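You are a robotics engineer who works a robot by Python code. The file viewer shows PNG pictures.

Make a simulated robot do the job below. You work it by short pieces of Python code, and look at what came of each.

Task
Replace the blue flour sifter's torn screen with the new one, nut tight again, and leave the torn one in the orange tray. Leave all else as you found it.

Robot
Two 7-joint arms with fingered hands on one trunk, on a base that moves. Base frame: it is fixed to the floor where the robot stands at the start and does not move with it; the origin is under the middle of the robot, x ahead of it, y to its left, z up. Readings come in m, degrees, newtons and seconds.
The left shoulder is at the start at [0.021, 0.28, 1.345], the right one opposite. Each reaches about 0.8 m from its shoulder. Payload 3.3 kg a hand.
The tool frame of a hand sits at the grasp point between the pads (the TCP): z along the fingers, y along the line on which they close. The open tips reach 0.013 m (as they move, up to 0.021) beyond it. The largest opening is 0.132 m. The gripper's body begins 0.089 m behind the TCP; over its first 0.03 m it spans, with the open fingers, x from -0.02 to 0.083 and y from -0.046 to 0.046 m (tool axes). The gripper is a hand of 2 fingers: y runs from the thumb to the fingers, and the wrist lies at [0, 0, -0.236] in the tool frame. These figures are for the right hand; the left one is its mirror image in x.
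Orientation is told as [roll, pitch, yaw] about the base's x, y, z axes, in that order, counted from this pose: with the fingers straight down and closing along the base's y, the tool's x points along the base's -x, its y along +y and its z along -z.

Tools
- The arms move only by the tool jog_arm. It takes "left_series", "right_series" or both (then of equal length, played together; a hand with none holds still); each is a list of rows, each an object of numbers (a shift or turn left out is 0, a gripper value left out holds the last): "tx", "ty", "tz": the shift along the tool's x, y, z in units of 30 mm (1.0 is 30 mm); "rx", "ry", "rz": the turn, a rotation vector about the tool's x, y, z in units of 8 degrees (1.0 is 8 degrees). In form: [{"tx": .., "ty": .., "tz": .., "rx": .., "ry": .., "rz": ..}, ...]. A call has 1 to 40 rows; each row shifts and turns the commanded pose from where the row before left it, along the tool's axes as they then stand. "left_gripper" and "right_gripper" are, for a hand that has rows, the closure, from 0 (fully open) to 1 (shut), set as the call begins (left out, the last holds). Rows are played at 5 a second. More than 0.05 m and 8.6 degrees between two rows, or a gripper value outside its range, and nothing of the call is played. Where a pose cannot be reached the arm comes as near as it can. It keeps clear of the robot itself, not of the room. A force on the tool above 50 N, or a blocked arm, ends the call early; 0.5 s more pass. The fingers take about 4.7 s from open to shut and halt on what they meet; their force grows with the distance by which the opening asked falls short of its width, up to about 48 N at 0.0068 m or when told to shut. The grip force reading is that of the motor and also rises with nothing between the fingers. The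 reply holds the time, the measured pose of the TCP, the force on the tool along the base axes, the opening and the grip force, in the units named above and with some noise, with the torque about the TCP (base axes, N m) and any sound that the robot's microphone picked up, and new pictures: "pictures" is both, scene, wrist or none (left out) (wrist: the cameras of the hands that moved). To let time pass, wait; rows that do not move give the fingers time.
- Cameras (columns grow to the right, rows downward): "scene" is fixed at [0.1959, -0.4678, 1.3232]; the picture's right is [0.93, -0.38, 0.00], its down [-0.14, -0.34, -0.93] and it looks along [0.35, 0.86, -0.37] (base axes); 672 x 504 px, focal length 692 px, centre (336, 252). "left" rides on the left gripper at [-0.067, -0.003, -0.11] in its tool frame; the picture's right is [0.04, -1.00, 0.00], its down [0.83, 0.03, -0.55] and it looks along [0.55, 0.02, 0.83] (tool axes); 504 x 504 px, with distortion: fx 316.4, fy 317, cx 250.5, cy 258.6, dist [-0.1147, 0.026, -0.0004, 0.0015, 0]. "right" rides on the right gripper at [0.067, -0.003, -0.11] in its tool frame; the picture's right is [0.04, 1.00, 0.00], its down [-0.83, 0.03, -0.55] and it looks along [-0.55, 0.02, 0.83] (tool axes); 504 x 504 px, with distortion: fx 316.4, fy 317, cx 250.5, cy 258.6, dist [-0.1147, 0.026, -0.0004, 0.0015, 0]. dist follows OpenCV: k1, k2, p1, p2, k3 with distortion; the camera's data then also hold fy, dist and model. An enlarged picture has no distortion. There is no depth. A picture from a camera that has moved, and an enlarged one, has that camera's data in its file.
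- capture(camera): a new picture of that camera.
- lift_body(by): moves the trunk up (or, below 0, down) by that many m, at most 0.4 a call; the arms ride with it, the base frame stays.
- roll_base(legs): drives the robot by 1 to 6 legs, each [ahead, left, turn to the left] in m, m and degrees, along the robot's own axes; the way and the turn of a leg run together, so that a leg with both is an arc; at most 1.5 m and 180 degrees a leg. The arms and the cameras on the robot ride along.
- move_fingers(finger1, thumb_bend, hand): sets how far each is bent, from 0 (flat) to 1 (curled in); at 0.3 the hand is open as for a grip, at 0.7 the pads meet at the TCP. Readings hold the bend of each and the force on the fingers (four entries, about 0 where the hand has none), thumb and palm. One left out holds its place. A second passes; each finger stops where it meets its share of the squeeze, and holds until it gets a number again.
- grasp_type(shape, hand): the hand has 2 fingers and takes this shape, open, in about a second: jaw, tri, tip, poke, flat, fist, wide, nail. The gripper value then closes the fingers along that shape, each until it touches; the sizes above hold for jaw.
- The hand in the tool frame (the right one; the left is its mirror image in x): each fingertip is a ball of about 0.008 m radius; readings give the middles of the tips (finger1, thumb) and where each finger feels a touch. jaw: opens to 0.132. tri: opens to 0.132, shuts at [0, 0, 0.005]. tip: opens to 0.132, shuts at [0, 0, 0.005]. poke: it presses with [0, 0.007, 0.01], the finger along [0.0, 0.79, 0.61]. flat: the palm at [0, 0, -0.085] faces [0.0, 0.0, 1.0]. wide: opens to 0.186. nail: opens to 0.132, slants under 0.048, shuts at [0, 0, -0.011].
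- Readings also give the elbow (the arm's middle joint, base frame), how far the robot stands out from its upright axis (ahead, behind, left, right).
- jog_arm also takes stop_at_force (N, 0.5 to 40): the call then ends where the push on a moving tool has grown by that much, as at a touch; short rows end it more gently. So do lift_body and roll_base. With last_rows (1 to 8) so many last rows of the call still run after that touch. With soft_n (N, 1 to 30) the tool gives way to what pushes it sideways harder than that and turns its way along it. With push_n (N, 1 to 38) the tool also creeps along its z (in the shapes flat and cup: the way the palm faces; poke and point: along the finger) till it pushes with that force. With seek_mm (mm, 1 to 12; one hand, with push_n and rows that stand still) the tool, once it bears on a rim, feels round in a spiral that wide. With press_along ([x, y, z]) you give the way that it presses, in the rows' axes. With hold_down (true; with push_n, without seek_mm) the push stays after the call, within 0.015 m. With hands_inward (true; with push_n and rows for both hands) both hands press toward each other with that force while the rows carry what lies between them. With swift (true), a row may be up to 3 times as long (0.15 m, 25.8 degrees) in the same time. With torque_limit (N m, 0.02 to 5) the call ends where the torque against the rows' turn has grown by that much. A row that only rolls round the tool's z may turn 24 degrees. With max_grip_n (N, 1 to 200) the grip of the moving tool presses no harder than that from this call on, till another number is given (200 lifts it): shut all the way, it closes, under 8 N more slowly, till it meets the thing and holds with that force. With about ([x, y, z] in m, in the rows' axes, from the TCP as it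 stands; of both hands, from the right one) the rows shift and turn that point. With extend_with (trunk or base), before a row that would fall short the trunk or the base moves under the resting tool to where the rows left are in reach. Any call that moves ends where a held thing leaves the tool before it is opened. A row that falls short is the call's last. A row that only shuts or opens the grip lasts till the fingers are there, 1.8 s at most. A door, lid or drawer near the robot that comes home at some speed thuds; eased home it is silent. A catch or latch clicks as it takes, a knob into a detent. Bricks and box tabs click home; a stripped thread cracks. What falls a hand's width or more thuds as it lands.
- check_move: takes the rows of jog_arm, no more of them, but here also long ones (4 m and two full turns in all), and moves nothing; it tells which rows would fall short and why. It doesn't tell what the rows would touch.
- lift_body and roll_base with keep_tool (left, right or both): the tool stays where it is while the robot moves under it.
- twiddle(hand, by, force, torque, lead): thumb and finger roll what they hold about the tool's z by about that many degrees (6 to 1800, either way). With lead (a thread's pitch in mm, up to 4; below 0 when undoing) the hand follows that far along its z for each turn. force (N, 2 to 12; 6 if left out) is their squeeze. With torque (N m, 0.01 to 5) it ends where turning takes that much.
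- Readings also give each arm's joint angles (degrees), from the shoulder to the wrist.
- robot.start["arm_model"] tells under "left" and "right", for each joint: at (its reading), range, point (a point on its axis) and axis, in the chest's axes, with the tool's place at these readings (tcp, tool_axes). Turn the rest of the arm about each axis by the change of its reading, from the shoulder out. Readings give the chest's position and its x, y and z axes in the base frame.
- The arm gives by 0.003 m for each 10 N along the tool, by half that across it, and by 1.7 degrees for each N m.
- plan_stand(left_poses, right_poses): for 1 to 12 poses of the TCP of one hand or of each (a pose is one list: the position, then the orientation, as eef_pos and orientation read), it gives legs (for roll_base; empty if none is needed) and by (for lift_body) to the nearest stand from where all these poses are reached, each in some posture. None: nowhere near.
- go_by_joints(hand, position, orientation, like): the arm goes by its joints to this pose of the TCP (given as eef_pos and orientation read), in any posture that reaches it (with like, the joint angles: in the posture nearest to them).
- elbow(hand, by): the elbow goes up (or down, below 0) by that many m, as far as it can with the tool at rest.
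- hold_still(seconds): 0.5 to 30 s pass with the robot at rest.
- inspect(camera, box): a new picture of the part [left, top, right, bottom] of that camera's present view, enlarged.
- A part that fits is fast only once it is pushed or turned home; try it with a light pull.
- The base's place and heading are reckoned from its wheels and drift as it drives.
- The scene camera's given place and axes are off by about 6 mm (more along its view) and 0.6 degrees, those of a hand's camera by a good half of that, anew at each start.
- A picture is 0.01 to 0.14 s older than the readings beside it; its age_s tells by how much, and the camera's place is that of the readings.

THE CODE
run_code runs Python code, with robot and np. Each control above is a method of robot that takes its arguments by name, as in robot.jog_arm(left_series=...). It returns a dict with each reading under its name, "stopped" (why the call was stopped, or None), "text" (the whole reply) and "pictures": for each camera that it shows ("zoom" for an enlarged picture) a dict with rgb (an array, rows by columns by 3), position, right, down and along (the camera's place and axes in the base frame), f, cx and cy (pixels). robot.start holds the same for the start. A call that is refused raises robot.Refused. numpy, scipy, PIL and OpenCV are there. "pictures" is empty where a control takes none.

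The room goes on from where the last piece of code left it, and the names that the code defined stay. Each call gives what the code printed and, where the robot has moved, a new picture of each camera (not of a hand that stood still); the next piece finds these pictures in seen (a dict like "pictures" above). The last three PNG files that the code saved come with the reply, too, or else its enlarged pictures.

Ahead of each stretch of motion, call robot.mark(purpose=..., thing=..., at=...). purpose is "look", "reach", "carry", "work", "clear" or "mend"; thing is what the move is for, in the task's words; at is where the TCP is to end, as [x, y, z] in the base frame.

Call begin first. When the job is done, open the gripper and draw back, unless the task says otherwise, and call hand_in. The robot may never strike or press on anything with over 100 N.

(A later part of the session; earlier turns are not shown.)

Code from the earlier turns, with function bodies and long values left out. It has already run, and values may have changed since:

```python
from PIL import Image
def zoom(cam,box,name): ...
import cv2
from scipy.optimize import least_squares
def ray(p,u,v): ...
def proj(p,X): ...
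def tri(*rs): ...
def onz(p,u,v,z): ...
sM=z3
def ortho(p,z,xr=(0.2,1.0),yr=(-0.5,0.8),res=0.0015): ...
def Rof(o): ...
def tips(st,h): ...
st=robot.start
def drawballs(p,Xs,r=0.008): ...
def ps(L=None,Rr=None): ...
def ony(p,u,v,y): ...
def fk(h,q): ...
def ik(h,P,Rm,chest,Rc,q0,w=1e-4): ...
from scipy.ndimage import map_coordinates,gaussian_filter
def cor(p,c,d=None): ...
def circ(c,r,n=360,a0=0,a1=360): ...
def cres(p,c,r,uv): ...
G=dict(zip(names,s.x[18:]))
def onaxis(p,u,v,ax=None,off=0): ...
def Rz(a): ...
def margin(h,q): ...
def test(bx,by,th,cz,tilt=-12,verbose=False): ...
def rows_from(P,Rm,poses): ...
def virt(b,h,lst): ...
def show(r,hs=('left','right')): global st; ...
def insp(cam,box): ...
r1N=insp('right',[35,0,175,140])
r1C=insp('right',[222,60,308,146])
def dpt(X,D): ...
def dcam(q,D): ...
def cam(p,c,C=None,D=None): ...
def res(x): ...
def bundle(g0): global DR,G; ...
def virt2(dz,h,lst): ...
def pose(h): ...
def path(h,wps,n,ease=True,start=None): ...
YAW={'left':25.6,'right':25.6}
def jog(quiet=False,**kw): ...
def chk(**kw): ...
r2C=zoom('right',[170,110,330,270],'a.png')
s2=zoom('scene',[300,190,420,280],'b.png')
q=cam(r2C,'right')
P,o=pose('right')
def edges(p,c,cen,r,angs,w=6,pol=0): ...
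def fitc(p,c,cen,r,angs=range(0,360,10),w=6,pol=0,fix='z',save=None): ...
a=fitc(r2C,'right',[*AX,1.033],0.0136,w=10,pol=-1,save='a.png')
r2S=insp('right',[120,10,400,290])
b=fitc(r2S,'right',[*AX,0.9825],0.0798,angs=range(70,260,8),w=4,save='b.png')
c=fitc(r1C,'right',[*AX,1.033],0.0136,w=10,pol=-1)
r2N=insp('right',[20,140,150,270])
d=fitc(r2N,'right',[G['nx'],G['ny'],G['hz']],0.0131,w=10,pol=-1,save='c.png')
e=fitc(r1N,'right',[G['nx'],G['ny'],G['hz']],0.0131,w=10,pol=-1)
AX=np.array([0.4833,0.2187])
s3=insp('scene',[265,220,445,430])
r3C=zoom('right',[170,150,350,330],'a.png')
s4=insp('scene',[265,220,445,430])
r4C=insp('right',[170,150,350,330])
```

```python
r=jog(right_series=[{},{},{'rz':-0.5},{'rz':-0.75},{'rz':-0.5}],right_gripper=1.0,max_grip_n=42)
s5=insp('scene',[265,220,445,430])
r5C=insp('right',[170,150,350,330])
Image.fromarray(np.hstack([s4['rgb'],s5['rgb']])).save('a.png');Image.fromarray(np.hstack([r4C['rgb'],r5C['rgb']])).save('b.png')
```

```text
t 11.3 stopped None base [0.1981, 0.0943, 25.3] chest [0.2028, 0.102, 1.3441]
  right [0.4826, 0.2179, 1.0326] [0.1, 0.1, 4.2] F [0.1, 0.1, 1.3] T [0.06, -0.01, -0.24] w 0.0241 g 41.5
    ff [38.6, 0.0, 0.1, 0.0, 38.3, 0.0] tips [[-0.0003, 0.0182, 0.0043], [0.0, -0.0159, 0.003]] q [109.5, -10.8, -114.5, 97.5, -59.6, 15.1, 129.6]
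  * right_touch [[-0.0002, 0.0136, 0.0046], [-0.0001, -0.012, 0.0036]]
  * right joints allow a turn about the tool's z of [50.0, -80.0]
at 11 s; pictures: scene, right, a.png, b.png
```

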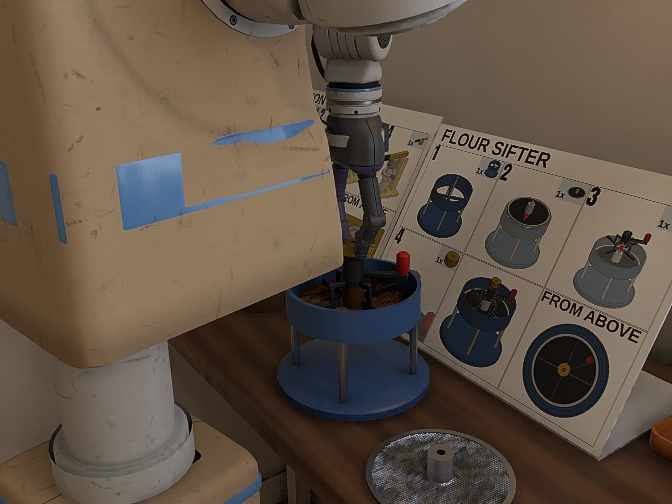

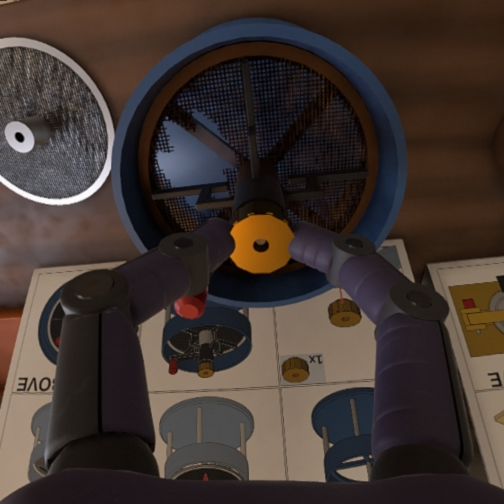

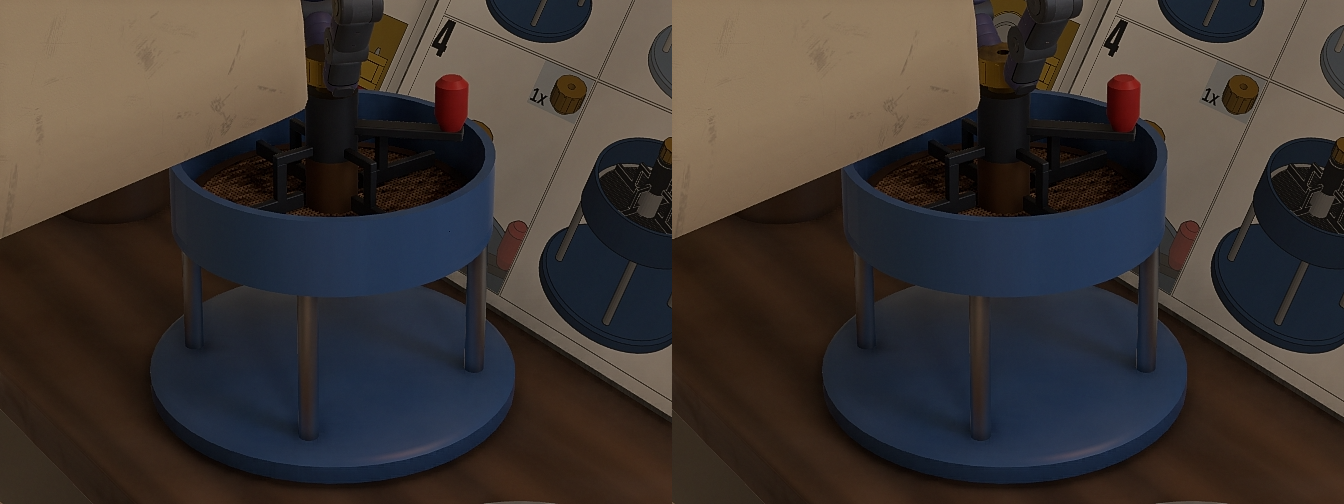

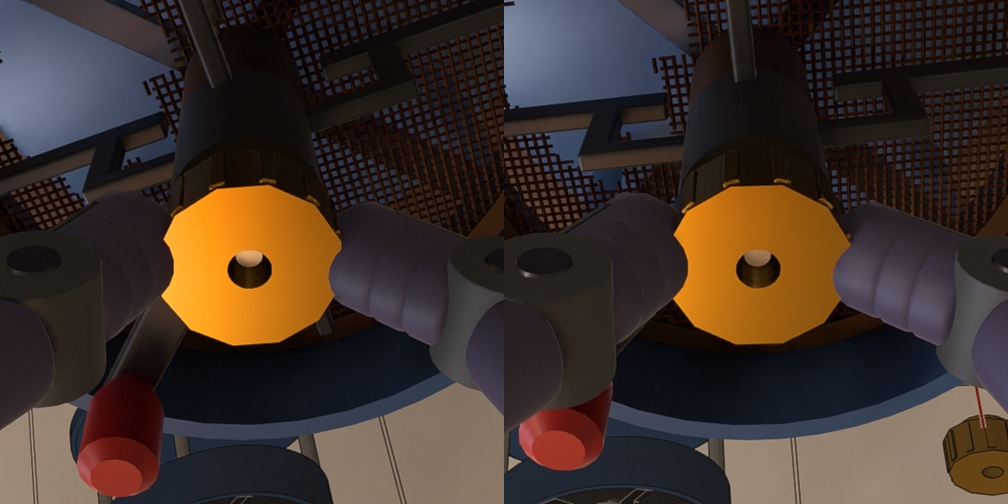

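```python
r=jog(right_series=[{'rz':-1.5},{'rz':-2.5},{'rz':-3},{'rz':-2.5}])
s6=insp('scene',[265,220,445,430])
r6C=insp('right',[170,150,350,330])
Image.fromarray(np.hstack([s6['rgb'],r6C['rgb']])).save('a.png')
print(robot.check_move(right_series=[{'rz':-3}]*8)['text'])
```

```text
t 12.6 stopped None base [0.1981, 0.0943, 25.3] chest [0.2028, 0.102, 1.3445]
  right [0.4841, 0.22, 1.0326] [0.2, 0.0, 81.0] F [2.3, 4.1, 0.4] T [0.01, 0.02, -0.02] w 0.0237 g 41.6
    ff [37.9, 0.0, 0.0, 0.0, 39.4, 0.0] tips [[-0.0003, 0.0182, 0.0043], [0.0003, -0.0169, 0.0039]] q [113.8, -12.7, -119.9, 98.4, -51.8, 17.9, 55.6]
  * right_touch [[-0.0006, 0.014, 0.0046], [-0.0002, -0.0114, 0.0028]]
  * right joints allow a turn about the tool's z of [120.0, -40.0]
every row is in reach
right fingertips at the last pose, as now bent (base frame): [[0.501, 0.22, 1.028], [0.466, 0.218, 1.03]]
at 13 s; pictures: scene, right, a.png
```

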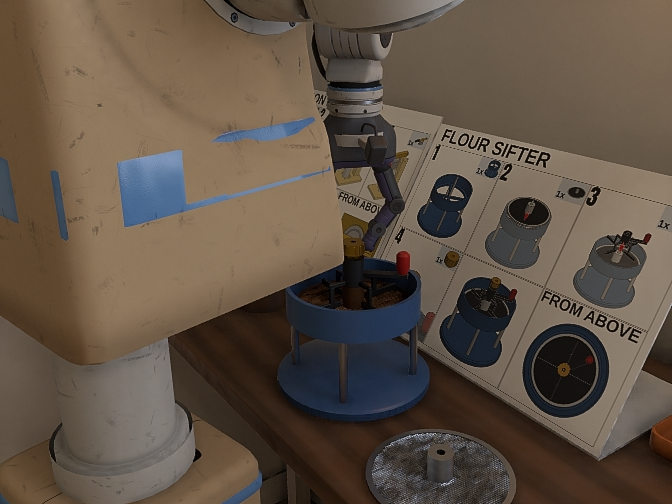

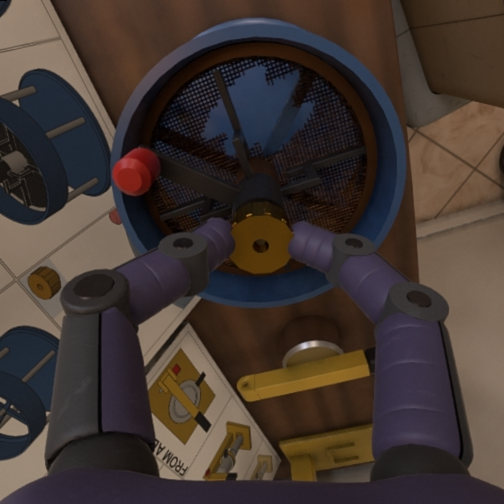

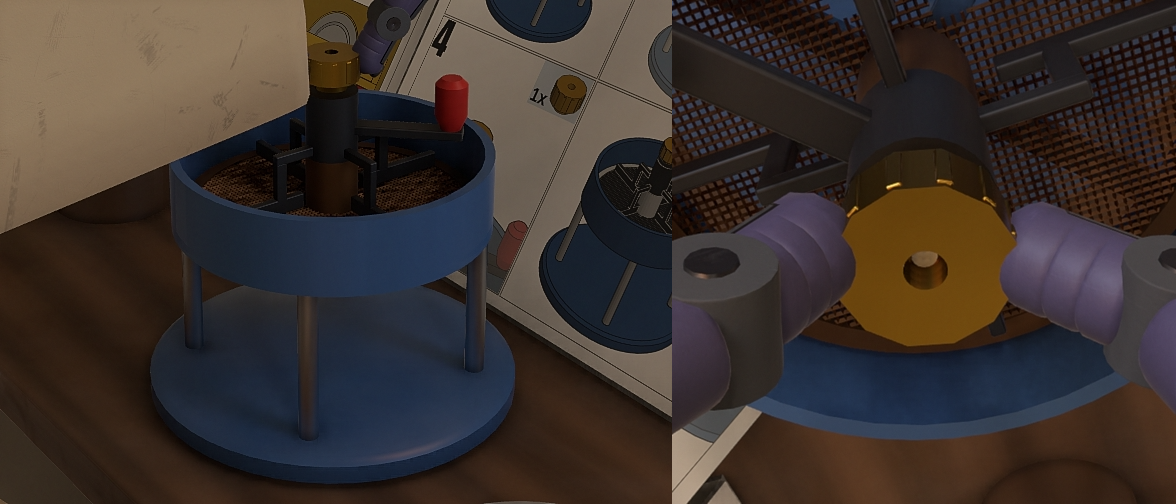

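```python
def nutz(save=None):
    p=insp('scene',[300,210,420,300]);return p
def wrow(h,d,rz=0):
    t=Rof(pose(h)[1]).T@np.array(d)/0.03
    return {'tx':float(t[0]),'ty':float(t[1]),'tz':float(t[2]),'rz':rz}
n6=nutz()
r=jog(right_series=[wrow('right',[0.0002,0.0004,0.0005],-1)]+[{'rz':-2}]+[{'rz':-3}]*7+[{'rz':-2}],right_gripper=1.0,max_grip_n=10)
n7=nutz()
r7C=insp('right',[170,150,350,330])
Image.fromarray(np.hstack([n6['rgb'][:,150:450],n7['rgb'][:,150:450],r7C['rgb']])).save('a.png')
print(YAW)
```

```text
t 14.9 stopped None base [0.1981, 0.0943, 25.3] chest [0.2037, 0.1013, 1.3445]
  right [0.4825, 0.2194, 1.0339] [-0.1, 0.2, -71.0] F [1.0, 1.2, 1.4] T [0.02, -0.03, 0.0] w 0.0225 g 9.9
    ff [9.4, 0.1, 0.0, 0.1, 8.9, 0.0] tips [[0.0002, 0.0184, 0.0049], [0.0007, -0.019, 0.0043]] q [116.5, -14.0, -122.6, 99.2, -47.5, 19.2, -150.3]
  * right_touch [[-0.0008, 0.0133, 0.0046], [-0.0006, -0.0119, 0.0044]]
  * right joints allow a turn about the tool's z of [330.0, -10.0]
{'left': 25.6, 'right': np.float64(289.0)}
at 15 s; pictures: scene, right, a.png
```

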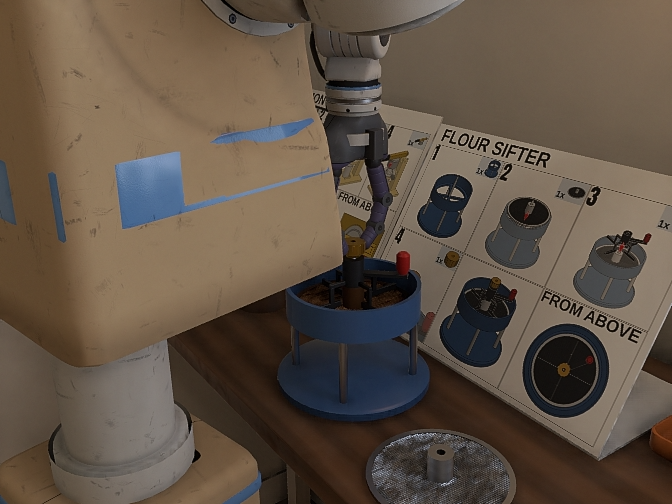

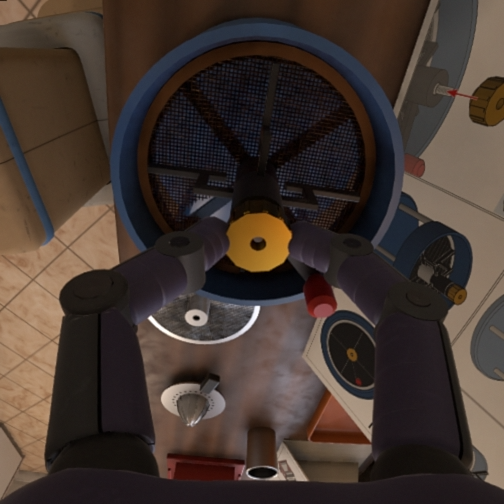

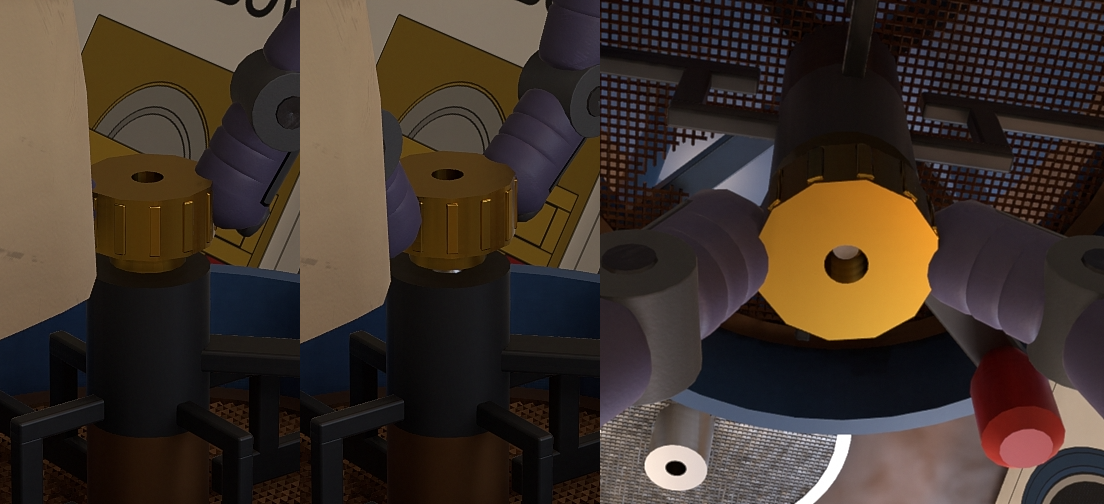

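```python
def holez(p,z0=1.034):
    q=cam(p,'scene');u=proj(q,np.r_[AX,z0])[0]
    x0,y0=int(u[0])-26,int(u[1])-16
    sub=gaussian_filter(p['rgb'][y0:y0+32,x0:x0+52,0].astype(float),0.7)
    bg=np.median(sub);w=np.clip((bg*0.88-sub)/(bg*0.15),0,1)
    yy,xx=np.mgrid[:32,:52];c=(x0+(w*xx).sum()/w.sum(),y0+(w*yy).sum()/w.sum())
    return onaxis(q,*c),round(w.sum())
print(holez(sM,1.033),holez(n6,1.033),holez(n7))
turned=295
def stroke(z):
    global turned
    # open, wind back, regrip, turn
    jog(right_series=[{}],right_gripper=0.72)
    P,o=pose('right')
    back=YAW['right']-(-27)
    n=int(np.ceil((back-8)/24))
    jog(right_series=[{'rz':(back-8)/n/8}]*n+[{'rz':1,'tz':float((P[2]-z)/0.03)}])
    jog(right_series=[{}],right_gripper=1.0,max_grip_n=10)
    r=jog(right_series=[{'rz':-1,'tz':-0.02}]+[{'rz':-2}]+[{'rz':-3}]*12+[{'rz':-1,'tz':-0.045},{}])
    turned+=320
    p=nutz();print('turned',turned,'expect',1.033+turned/360*0.001,holez(p,1.033+turned/360*0.001))
    return p
n8=stroke(1.0327)
r8C=insp('right',[170,150,350,330])
Image.fromarray(np.hstack([n7['rgb'][:,150:450],n8['rgb'][:,150:450],r8C['rgb']])).save('a.png')
```

```text
(array([0.4836, 0.2186, 1.0332]), 298) (array([0.4836, 0.2186, 1.0334]), 307) (array([0.4836, 0.2186, 1.034 ]), 303)
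t 15.9 stopped None base [0.1981, 0.0942, 25.3] chest [0.2037, 0.1011, 1.3445]
  right [0.4825, 0.219, 1.0336] [0.0, 0.2, -71.3] F [-0.3, -0.5, 0.0] T [0.02, -0.02, -0.01] w 0.0378 g 0.1
    ff [0.0, 0.1, 0.0, 0.0, 0.0, 0.0] tips [[-0.0002, 0.0268, 0.0042], [-0.0005, -0.0267, 0.0045]] q [116.5, -14.1, -122.6, 99.1, -47.5, 19.3, -150.1]
  * left_mean force [0.09, 0.17, 0.09]
  * right_mean force [0.06, 0.3, 0.65]
  * right joints allow a turn about the tool's z of [330.0, -10.0]
t 19.1 stopped None base [0.1981, 0.0943, 25.3] chest [0.2038, 0.1011, 1.3443]
  right [0.4833, 0.2194, 1.0328] [-0.2, 0.0, -26.9] F [-0.6, 0.6, -0.1] T [-0.01, -0.01, 0.03] w 0.0377 g 0.0
    ff [0.0, 0.0, 0.1, 0.0, 0.0, 0.0] tips [[-0.0002, 0.0268, 0.0042], [-0.0005, -0.0267, 0.0045]] q [103.1, -8.9, -106.7, 95.3, -70.0, 11.0, 156.7]
  * right joints allow a turn about the tool's z of [20.0, -140.0]
t 20.5 stopped None base [0.1981, 0.0943, 25.3] chest [0.2041, 0.1014, 1.3442]
  right [0.4836, 0.2195, 1.0322] [-0.1, 0.2, -26.7] F [-0.6, 0.8, -0.3] T [0.02, -0.02, 0.02] w 0.0237 g 9.8
    ff [8.9, 0.1, 0.1, 0.0, 8.2, 0.0] tips [[-0.0004, 0.0193, 0.0051], [-0.0003, -0.0188, 0.0036]] q [103.0, -8.9, -106.8, 95.3, -70.0, 10.9, 156.4]
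  * left_mean force [-0.29, 0.03, 0.18]
  * right_mean force [0.19, 0.4, 0.06]
  * right_touch [[0.0, 0.0128, 0.0047], [0.0001, -0.0136, 0.0045]]
  * right joints allow a turn about the tool's z of [20.0, -140.0]
t 23.9 stopped None base [0.1981, 0.0943, 25.3] chest [0.2031, 0.102, 1.3456]
  right [0.4838, 0.2204, 1.034] [0.0, 0.0, -66.8] F [-0.2, 1.0, -2.1] T [0.03, 0.0, -0.04] w 0.0228 g 9.3
    ff [9.4, 0.0, 0.0, 0.1, 8.6, 0.0] tips [[-0.0006, 0.0185, 0.005], [-0.0003, -0.0188, 0.0036]] q [117.8, -15.0, -124.3, 99.4, -45.1, 19.8, -153.4]
  * right_touch [[-0.0003, 0.0131, 0.0048], [0.0, -0.0131, 0.0036]]
  * right joints allow a turn about the tool's z of [340.0, 0.0]
turned 615 expect 1.0347083333333333 (array([0.4835, 0.2186, 1.0349]), 300)
at 24 s; pictures: scene, right, a.png
```

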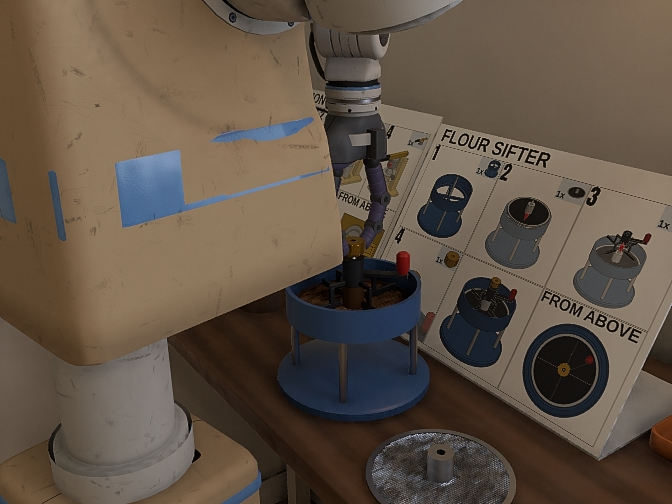

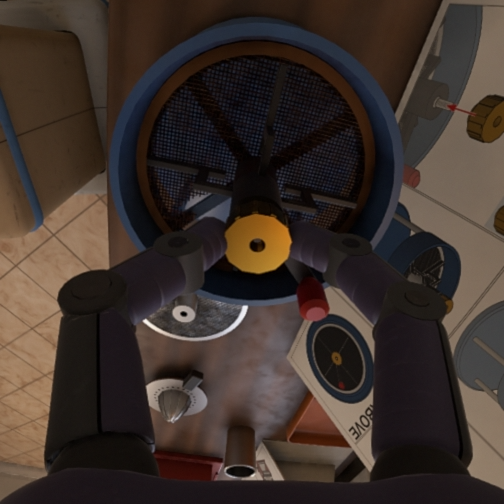

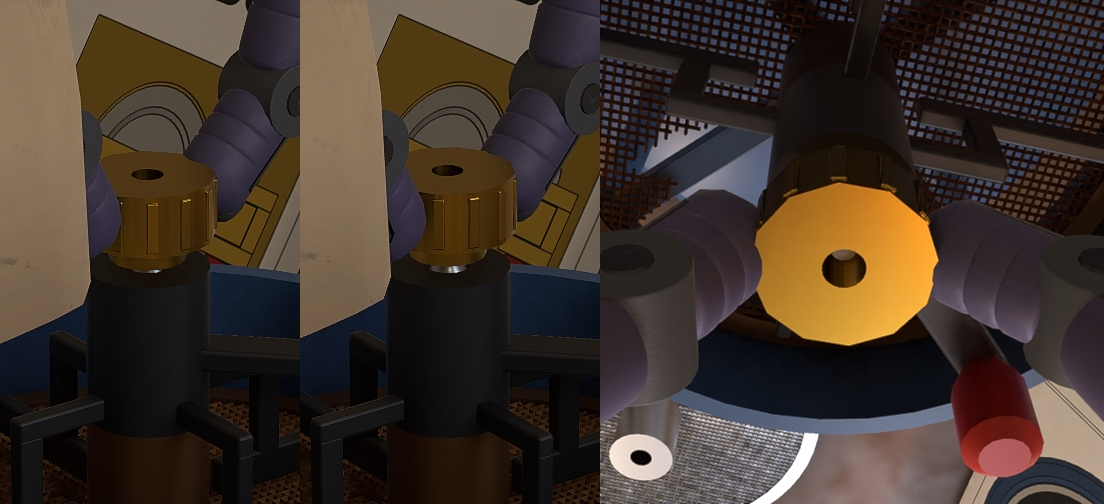

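```python
import io,contextlib
def stroke_q():
    z=1.0318+turned/360*0.001
    with contextlib.redirect_stdout(io.StringIO()) as f: p=stroke(z)
    print('\n'.join(f.getvalue().split('\n')[-7:]))
    ex=1.0332+turned/360*0.001
    dz=holez(p,ex)[0][2]-ex
    print('excess',dz)
    return p,dz
for i in range(2):
    p,dz=stroke_q()
    if abs(dz)>0.00035 or st['right_force'][2]>-0.9 or st['stopped']:break
r8C=insp('right',[170,150,350,330])
Image.fromarray(np.hstack([n8['rgb'][:,150:450],p['rgb'][:,150:450],r8C['rgb']])).save('a.png')
```

```text
t 32.8 stopped None base [0.1981, 0.0943, 25.3] chest [0.2026, 0.1008, 1.344]
  right [0.4836, 0.219, 1.0329] [-0.1, -0.1, -66.3] F [-0.1, 0.1, -2.5] T [0.01, 0.02, -0.04] w 0.0204 g 9.8
    ff [9.5, 0.0, 0.0, 0.0, 8.9, 0.0] tips [[0.0, 0.018, 0.005], [0.0006, -0.0189, 0.005]] q [116.8, -14.1, -122.8, 99.2, -47.2, 19.5, -154.8]
  * right_touch [[0.0008, 0.0129, 0.0048], [0.0001, -0.013, 0.0051]]
  * right joints allow a turn about the tool's z of [340.0, -10.0]
turned 935 expect 1.035597222222222 (array([0.4836, 0.2186, 1.0358]), 301)

excess 1.1945304323690564e-05
t 42.0 stopped None base [0.1981, 0.0943, 25.3] chest [0.2023, 0.1011, 1.3437]
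  right [0.4841, 0.2197, 1.0359] [-0.3, 0.1, -66.8] F [-1.5, 1.2, -3.5] T [0.04, -0.02, -0.04] w 0.0204 g 10.1
    ff [8.8, 0.0, 0.0, 0.0, 9.6, 0.0] tips [[0.0, 0.0179, 0.0052], [0.0004, -0.0195, 0.0051]] q [117.7, -14.3, -123.5, 99.3, -45.9, 20.4, -154.0]
  * right_touch [[0.0, 0.0131, 0.0047], [0.0, -0.0129, 0.0053]]
  * right joints allow a turn about the tool's z of [340.0, -10.0]
turned 1255 expect 1.036486111111111 (array([0.4836, 0.2186, 1.0367]), 304)

excess 1.052034161763693e-05
at 42 s; pictures: scene, a.png
```

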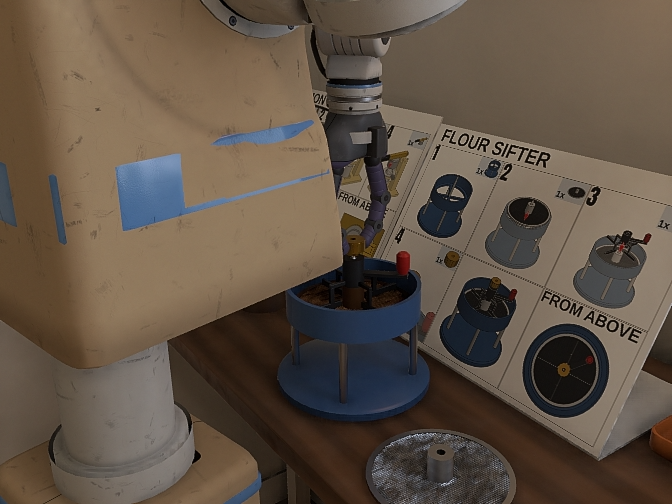

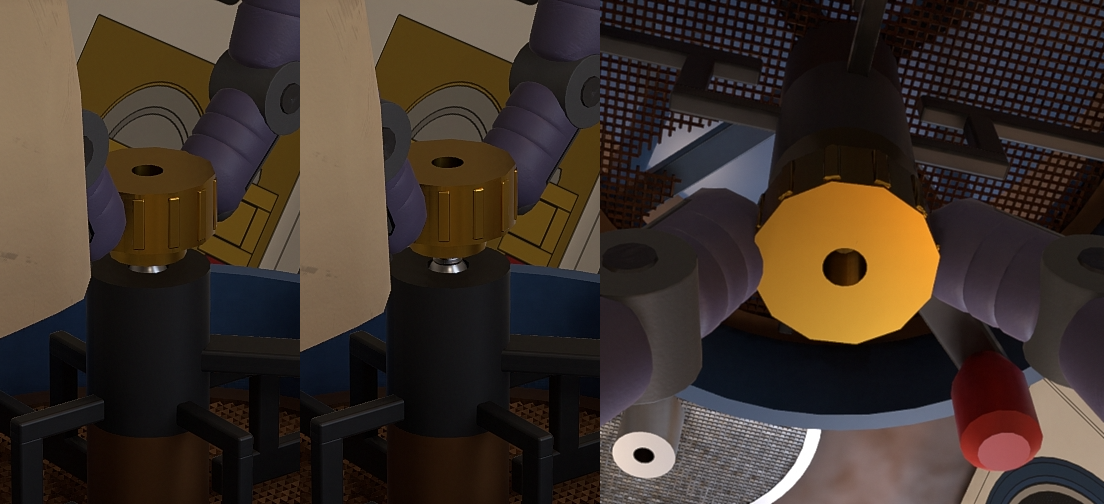

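```python
n8=p
for i in range(3):
    p,dz=stroke_q()
    if abs(dz)>0.00025 or st['right_force'][2]>-0.7 or st['stopped']:break
r8C=insp('right',[170,150,350,330])
Image.fromarray(np.hstack([n8['rgb'][:,150:450],p['rgb'][:,150:450],r8C['rgb']])).save('a.png')
```

```text
t 51.5 stopped None base [0.1981, 0.0943, 25.3] chest [0.2024, 0.1008, 1.3441]
  right [0.483, 0.2197, 1.037] [0.0, 0.0, -66.9] F [0.5, 1.6, 0.1] T [0.04, 0.03, 0.0] w 0.0218 g 10.3
    ff [9.5, 0.0, 0.0, 0.0, 9.0, 0.0] tips [[0.0, 0.0179, 0.0048], [0.0002, -0.0195, 0.0037]] q [117.8, -14.2, -122.9, 99.5, -46.6, 20.1, -153.8]
  * right_touch [[-0.0003, 0.0127, 0.0053], [-0.0005, -0.0126, 0.0042]]
  * right joints allow a turn about the tool's z of [340.0, -10.0]
turned 1575 expect 1.037375 (array([0.484 , 0.2184, 1.0381]), 314)

excess 0.0005629545539291847
at 51 s; pictures: scene, a.png
```

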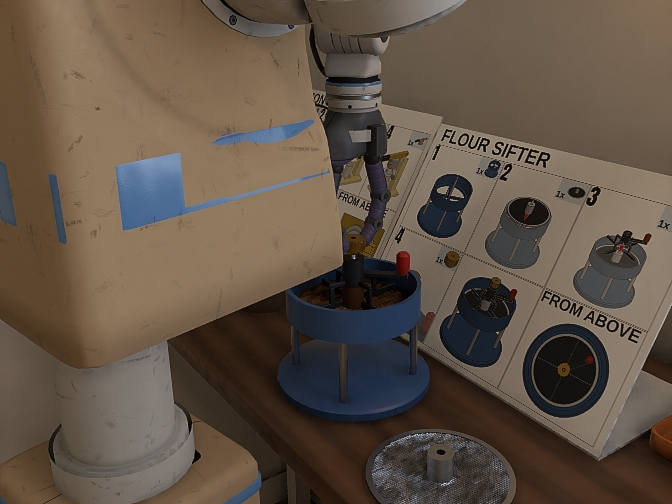

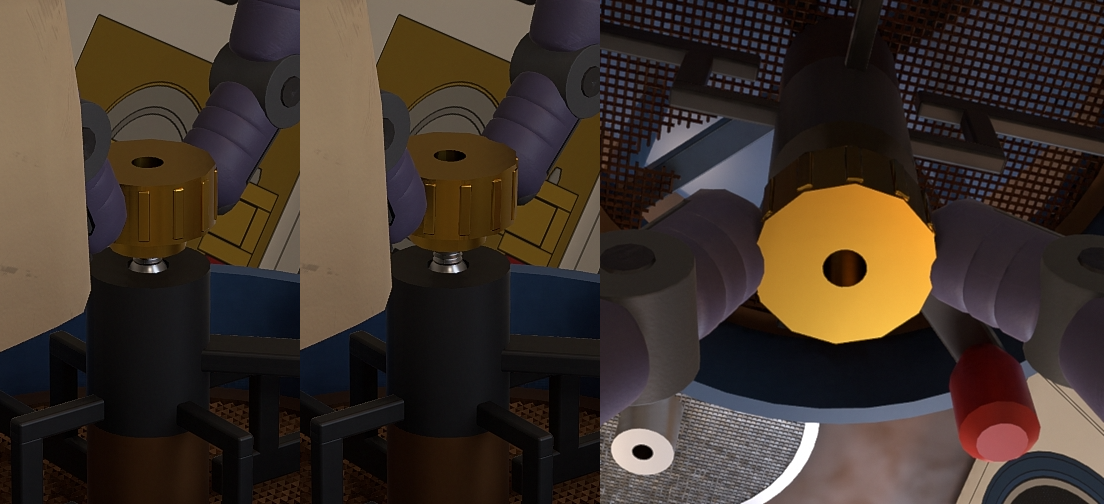

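```python
NUTFREE=(pose('right'),r8C,p)
PARK=np.array([0.59,0.065])
robot.mark(purpose='carry',thing='nut',at=[*PARK,0.867])
r=jog(right_series=[wrow('right',[0,0,0.004])]*5,stop_at_force=5)
n9=zoom('scene',[300,200,420,290],'a.png')
r9C=zoom('right',[170,150,350,330],'b.png')
N=24
rr=path('right',[([0.50,0.195,1.072],[0,0,250]),([0.57,0.085,1.04],[0,0,70]),([*PARK,0.96],[0,0,24]),([*PARK,0.885],[0,0,20])],N)
ll=path('left',[([0.42,0.46,1.10],[0,0,45]),([AX[0]-0.005,AX[1]+0.03,1.08],[0,0,77]),([*AX,1.048],[0,0,80])],N)
print(max(abs(x['rz']) for x in rr)*8)
chk(right_series=rr,left_series=ll)
```

```text
t 53.0 stopped None base [0.1981, 0.0943, 25.3] chest [0.2023, 0.1006, 1.3441]
  right [0.4845, 0.2185, 1.0578] [0.0, 0.0, -67.1] F [-0.9, 0.3, 0.4] T [-0.02, 0.0, 0.0] w 0.0218 g 9.6
    ff [9.4, 0.0, 0.1, 0.0, 9.3, 0.1] tips [[0.0, 0.0179, 0.0048], [0.0002, -0.0195, 0.0037]] q [120.6, -13.1, -121.0, 100.1, -47.6, 22.8, -153.7]
  * right_touch [[-0.0003, 0.0127, 0.0055], [0.0014, -0.013, 0.0041]]
  * right joints allow a turn about the tool's z of [340.0, -10.0]
28.242205917697067
every row is in reach
at 53 s; pictures: scene, right, a.png, b.png
```

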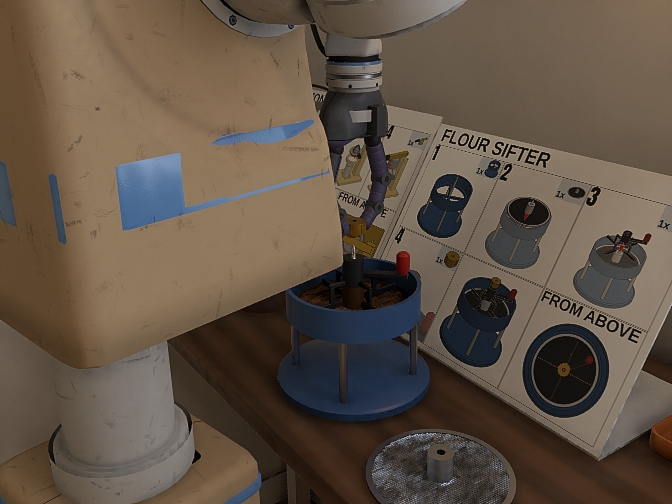

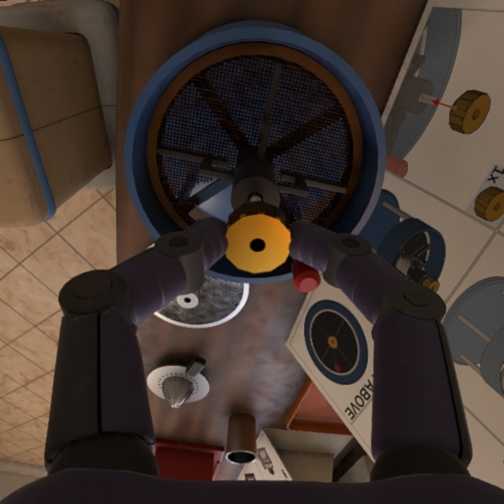

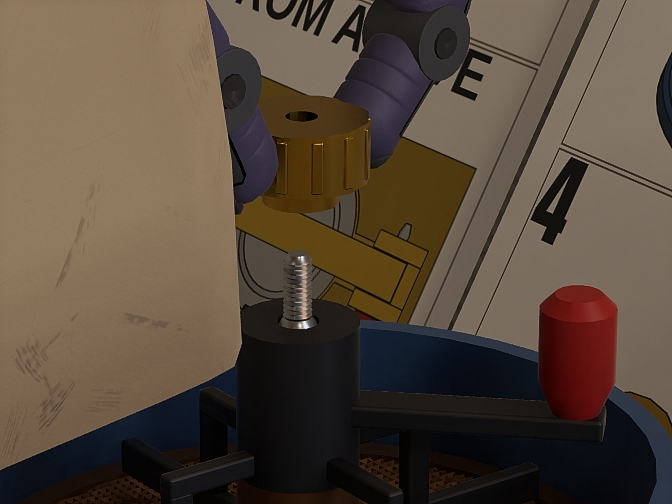

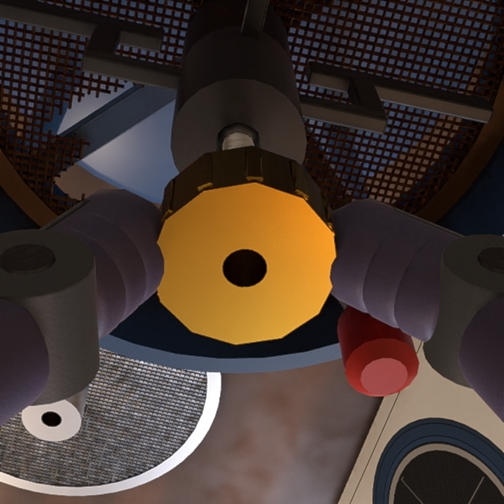

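```python
N=26
rr=path('right',[([0.505,0.187,1.072],[0,0,240]),([0.57,0.085,1.045],[0,0,120]),([*PARK,0.96],[0,0,42]),([*PARK,0.885],[0,0,20])],N)
ll=path('left',[([0.41,0.50,1.10],[0,0,42]),([AX[0]-0.008,AX[1]+0.04,1.08],[0,0,76]),([*AX,1.05],[0,0,80])],N)
print(max(abs(x['rz']) for x in rr)*8)
t=robot.check_move(right_series=rr,left_series=ll)['text'];print(t)
if t.startswith('every'):
    r=jog(right_series=rr,left_series=ll,left_gripper=0.66,swift=True)
    s10=zoom('scene',[440,350,560,440],'a.png')
    n10=zoom('scene',[300,200,420,290],'b.png')
    l10=zoom('left',[160,110,340,290],'c.png')
    r10=insp('right',[170,150,350,330])
```

```text
19.437554021430916
every row is in reach
left fingertips at the last pose, as now bent (base frame): [[0.41, 0.23, 1.046], [0.557, 0.204, 1.046]]
right fingertips at the last pose, as now bent (base frame): [[0.583, 0.084, 0.879], [0.596, 0.049, 0.88]]
t 59.2 stopped None base [0.1981, 0.0943, 25.3] chest [0.2056, 0.0968, 1.3438]
  left [0.4839, 0.2171, 1.0515] [-0.2, -0.3, 79.8] F [0.0, 1.2, 0.3] T [-0.04, -0.03, 0.0] w 0.0453 g 0.1
    ff [0.0, 0.0, 0.0, 0.0, 0.0, 0.0] tips [[0.0, 0.0304, 0.0048], [0.0, -0.0311, 0.0047]] q [106.7, -13.9, -106.0, 90.6, -70.0, 15.2, -20.7]
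  right [0.5886, 0.0672, 0.8853] [0.2, 0.2, 20.5] F [0.4, -0.5, 0.5] T [0.02, -0.02, 0.01] w 0.0218 g 10.0
    ff [9.2, 0.0, 0.0, 0.0, 9.2, 0.1] tips [[0.0, 0.0179, 0.0048], [0.0002, -0.0195, 0.0037]] q [81.1, 22.0, -115.3, 97.5, -62.3, -11.9, 79.5]
  * right_touch [[-0.0002, 0.0126, 0.0043], [-0.0001, -0.0129, 0.0039]]
  * left joints allow a turn about the tool's z of [50.0, -200.0]
  * right joints allow a turn about the tool's z of [100.0, -260.0]
at 59 s; pictures: scene, right, left, a.png, b.png, c.png
```

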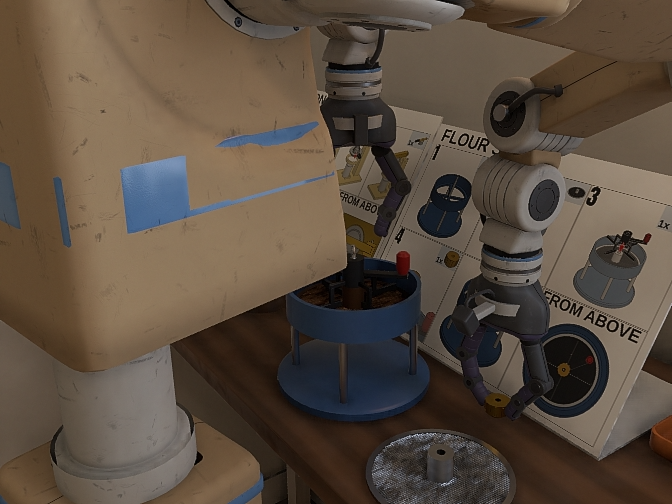

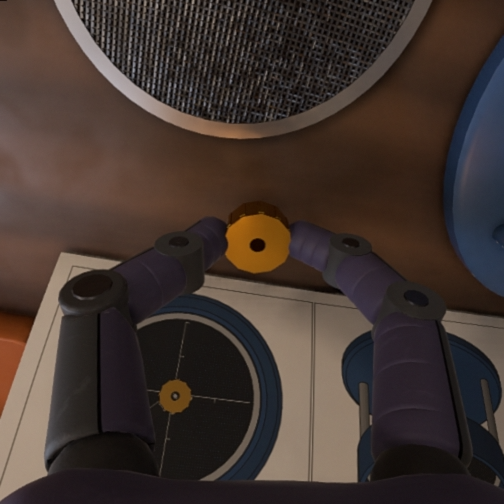

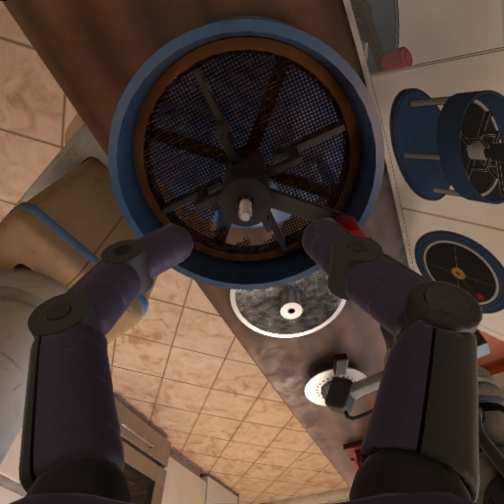

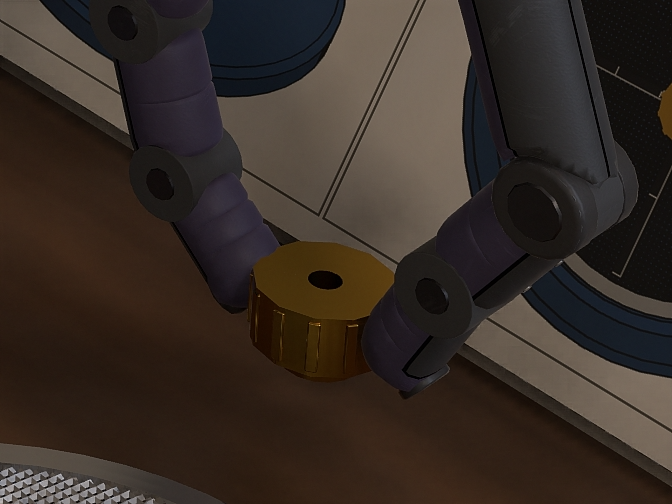

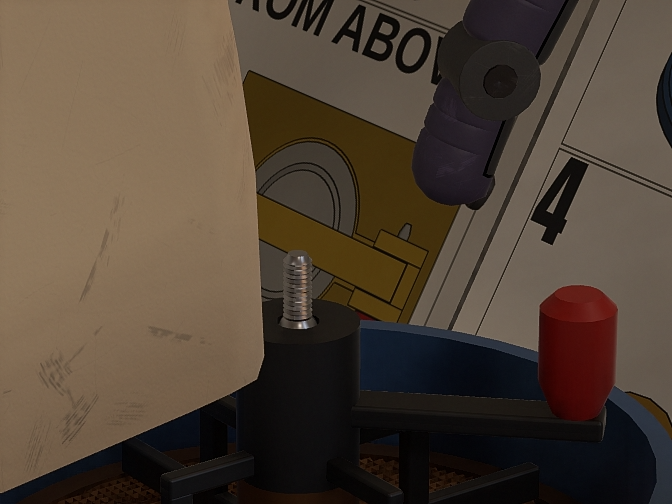

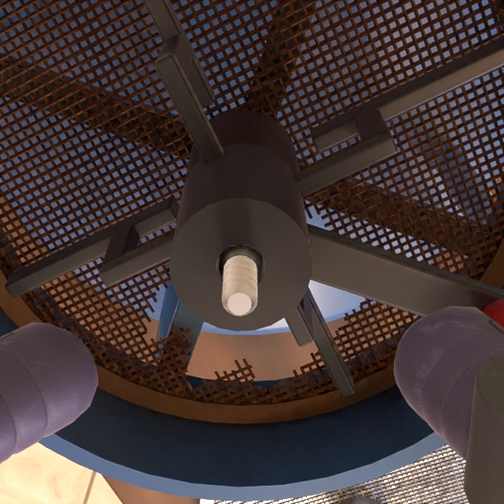

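```python
st10=dict(st)
l10S=insp('left',[100,10,390,300])
r=jog(right_series=[wrow('right',[0,0,-0.005])]*2+[wrow('right',[0,0,-0.003])]+[wrow('right',[0,0,-0.001])]*10,stop_at_force=2)
if r['stopped']:
    PARKP=pose('right')
    robot.mark(purpose='clear',thing='nut',at=[*PARKP[0]])
    r=jog(right_series=[{}],right_gripper=0.70)
s11=zoom('scene',[440,370,560,460],'a.png')
r11=zoom('right',[170,150,350,330],'b.png')
l11=insp('left',[160,110,340,290]);l11S=insp('left',[100,10,390,300])
q=cam(l10,'left');print('post top',onz(q,240,304,1.0291),'tips',proj(q,tips(st10,'left')))
print(fitc(l10,'left',[*AX,1.014],0.013,w=10)[:2],fitc(l11,'left',[*AX,1.014],0.013,w=10,save='c.png')[:2])
print(fitc(l10S,'left',[*AX,0.9825],0.0798,w=5)[:2])
print('scene tip',proj(cam(n10,'scene'),tips(st10,'left')),'post',onaxis(cam(n10,'scene'),298,253))
```

```text
t 61.7 stopped stopped in row 10 (right hand): the force on the tool changed by as much as was asked; the commanded pose now lies on the row's line, as far along as the tool got base [0.1981, 0.0943, 25.3] chest [0.2056, 0.0968, 1.3438]
  right [0.59, 0.0662, 0.8675] [0.1, 0.3, 20.6] F [-0.1, -0.1, -0.5] T [-0.01, -0.01, 0.0] w 0.0218 g 10.1
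    ff [9.5, 0.0, 0.0, 0.0, 9.6, 0.0] tips [[0.0, 0.0179, 0.0048], [0.0002, -0.0195, 0.0037]] q [78.6, 21.2, -116.1, 94.3, -60.3, -12.8, 77.2]
  * right_touch [[0.0, 0.0132, 0.0047], [0.0003, -0.0134, 0.0041]]
  * right joints allow a turn about the tool's z of [100.0, -260.0]
  * stopped in row 10 (right hand) the force on the tool changed by as much as was asked; the commanded pose now lies on the row's line, as far along as the tool got
t 62.7 stopped None base [0.1981, 0.0943, 25.3] chest [0.2056, 0.0968, 1.3438]
  right [0.5899, 0.0662, 0.8675] [0.1, 0.3, 20.6] F [-0.6, -0.8, 0.1] T [-0.04, 0.0, -0.01] w 0.0389 g 0.0
    ff [0.1, 0.1, 0.0, 0.1, 0.0, 0.1] tips [[0.0001, 0.0277, 0.005], [-0.0002, -0.0283, 0.0048]] q [78.6, 21.2, -116.1, 94.3, -60.3, -12.8, 77.2]
  * left_mean force [0.19, 0.25, -0.18]
  * right_mean force [0.03, -0.32, 0.12]
  * right joints allow a turn about the tool's z of [100.0, -260.0]
post top [0.4828 0.2182 1.0291] tips [[ 49.744  367.0068]
 [452.417  351.4292]]
(array([0.4828, 0.2183, 0.0131]), 0.22) (array([0.4829, 0.2181, 0.0131]), 0.27)
(array([0.4829, 0.2186, 0.0807]), 0.12)
scene tip [[155.7182 186.    ]
 [448.3198 161.481 ]] post [0.4837 0.2185 1.029 ]
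at 63 s; pictures: scene, right, a.png, b.png, c.png
```

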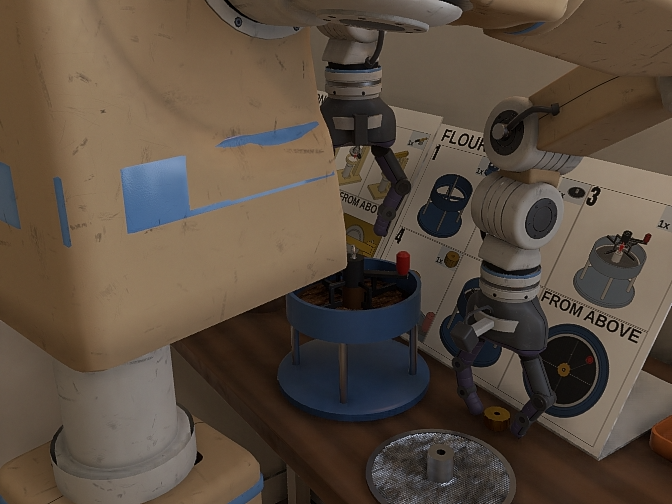

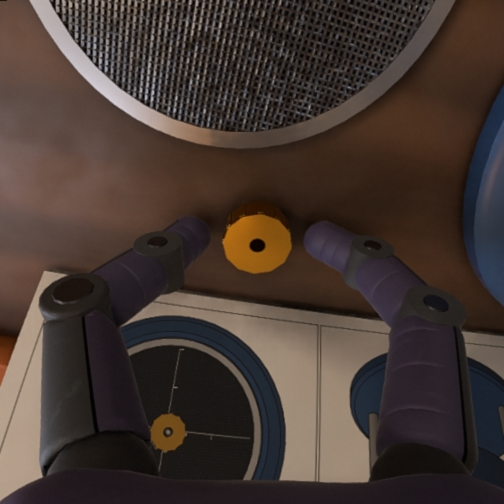

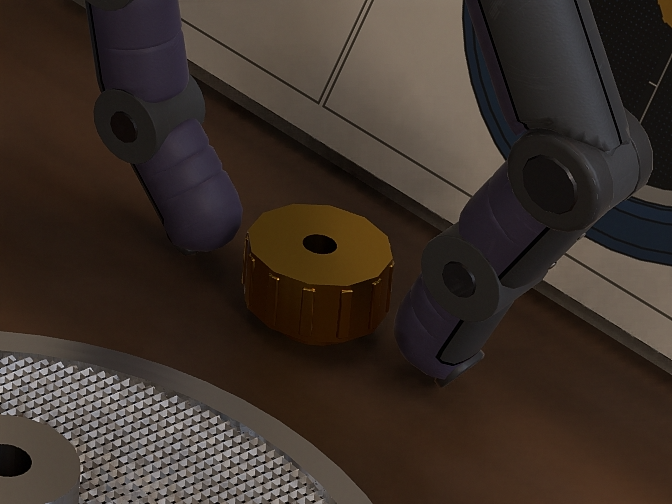

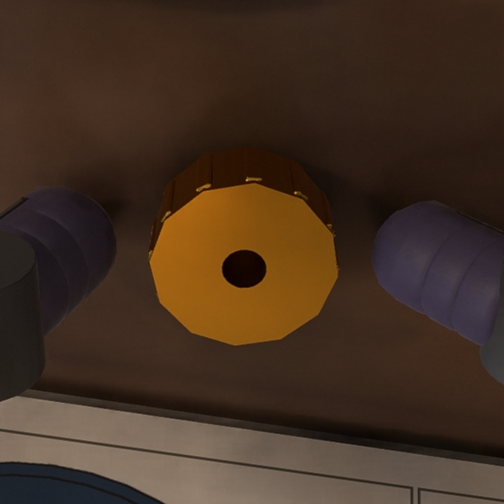

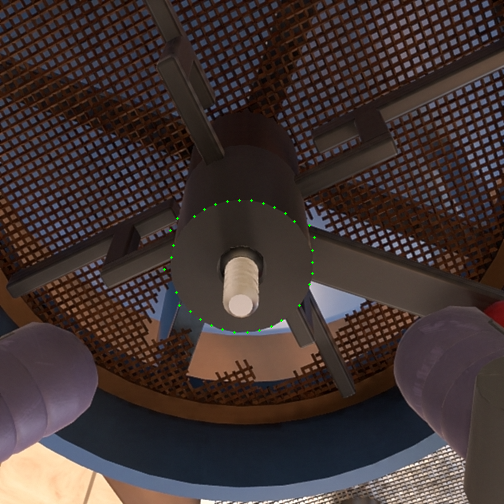

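```python
robot.mark(purpose='reach',thing='crank rotor',at=[0.483,0.219,1.0125])
P,o=pose('right')
r=jog(left_series=path('left',[([0.483,0.219,1.0125],[0,0,80])],7),left_gripper=0.72,right_series=path('right',[(P+[0,0,0.06],[0,0,20.6])],7))
n12=zoom('scene',[300,220,420,310],'a.png')
l12=zoom('left',[160,150,340,330],'b.png')
print(fitc(l12,'left',[*AX,1.014],0.013,w=10)[:2],proj(cam(l12,'left'),tips(st,'left')),proj(cam(l12,'left'),np.r_[AX,1.0075]))
```

```text
t 64.5 stopped None base [0.1981, 0.0943, 25.3] chest [0.2056, 0.0967, 1.3438]
  left [0.4827, 0.2196, 1.0118] [-0.2, -0.3, 79.8] F [0.3, -0.5, 0.1] T [0.01, 0.01, -0.01] w 0.036 g 0.1
    ff [0.0, 0.1, 0.0, 0.0, 0.0, 0.1] tips [[-0.0005, 0.0259, 0.006], [-0.0004, -0.0262, 0.0053]] q [101.5, -14.7, -110.1, 89.3, -67.3, 10.7, -21.5]
  right [0.5896, 0.066, 0.9275] [0.0, -0.2, 20.1] F [-0.2, -0.6, 0.1] T [-0.01, -0.01, -0.02] w 0.0394 g 0.0
    ff [0.0, 0.1, 0.0, 0.1, 0.0, 0.1] tips [[0.0001, 0.0277, 0.005], [-0.0002, -0.0283, 0.0048]] q [85.8, 23.9, -111.7, 104.2, -68.1, -9.9, 84.7]
  * left joints allow a turn about the tool's z of [40.0, -200.0]
  * right joints allow a turn about the tool's z of [90.0, -260.0]
(array([0.4827, 0.2191, 0.0128]), 0.24) [[ 76.5593 247.1652]
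 [426.1002 236.74  ]] [[254.4183 253.6864]]
at 64 s; pictures: scene, right, left, a.png, b.png
```

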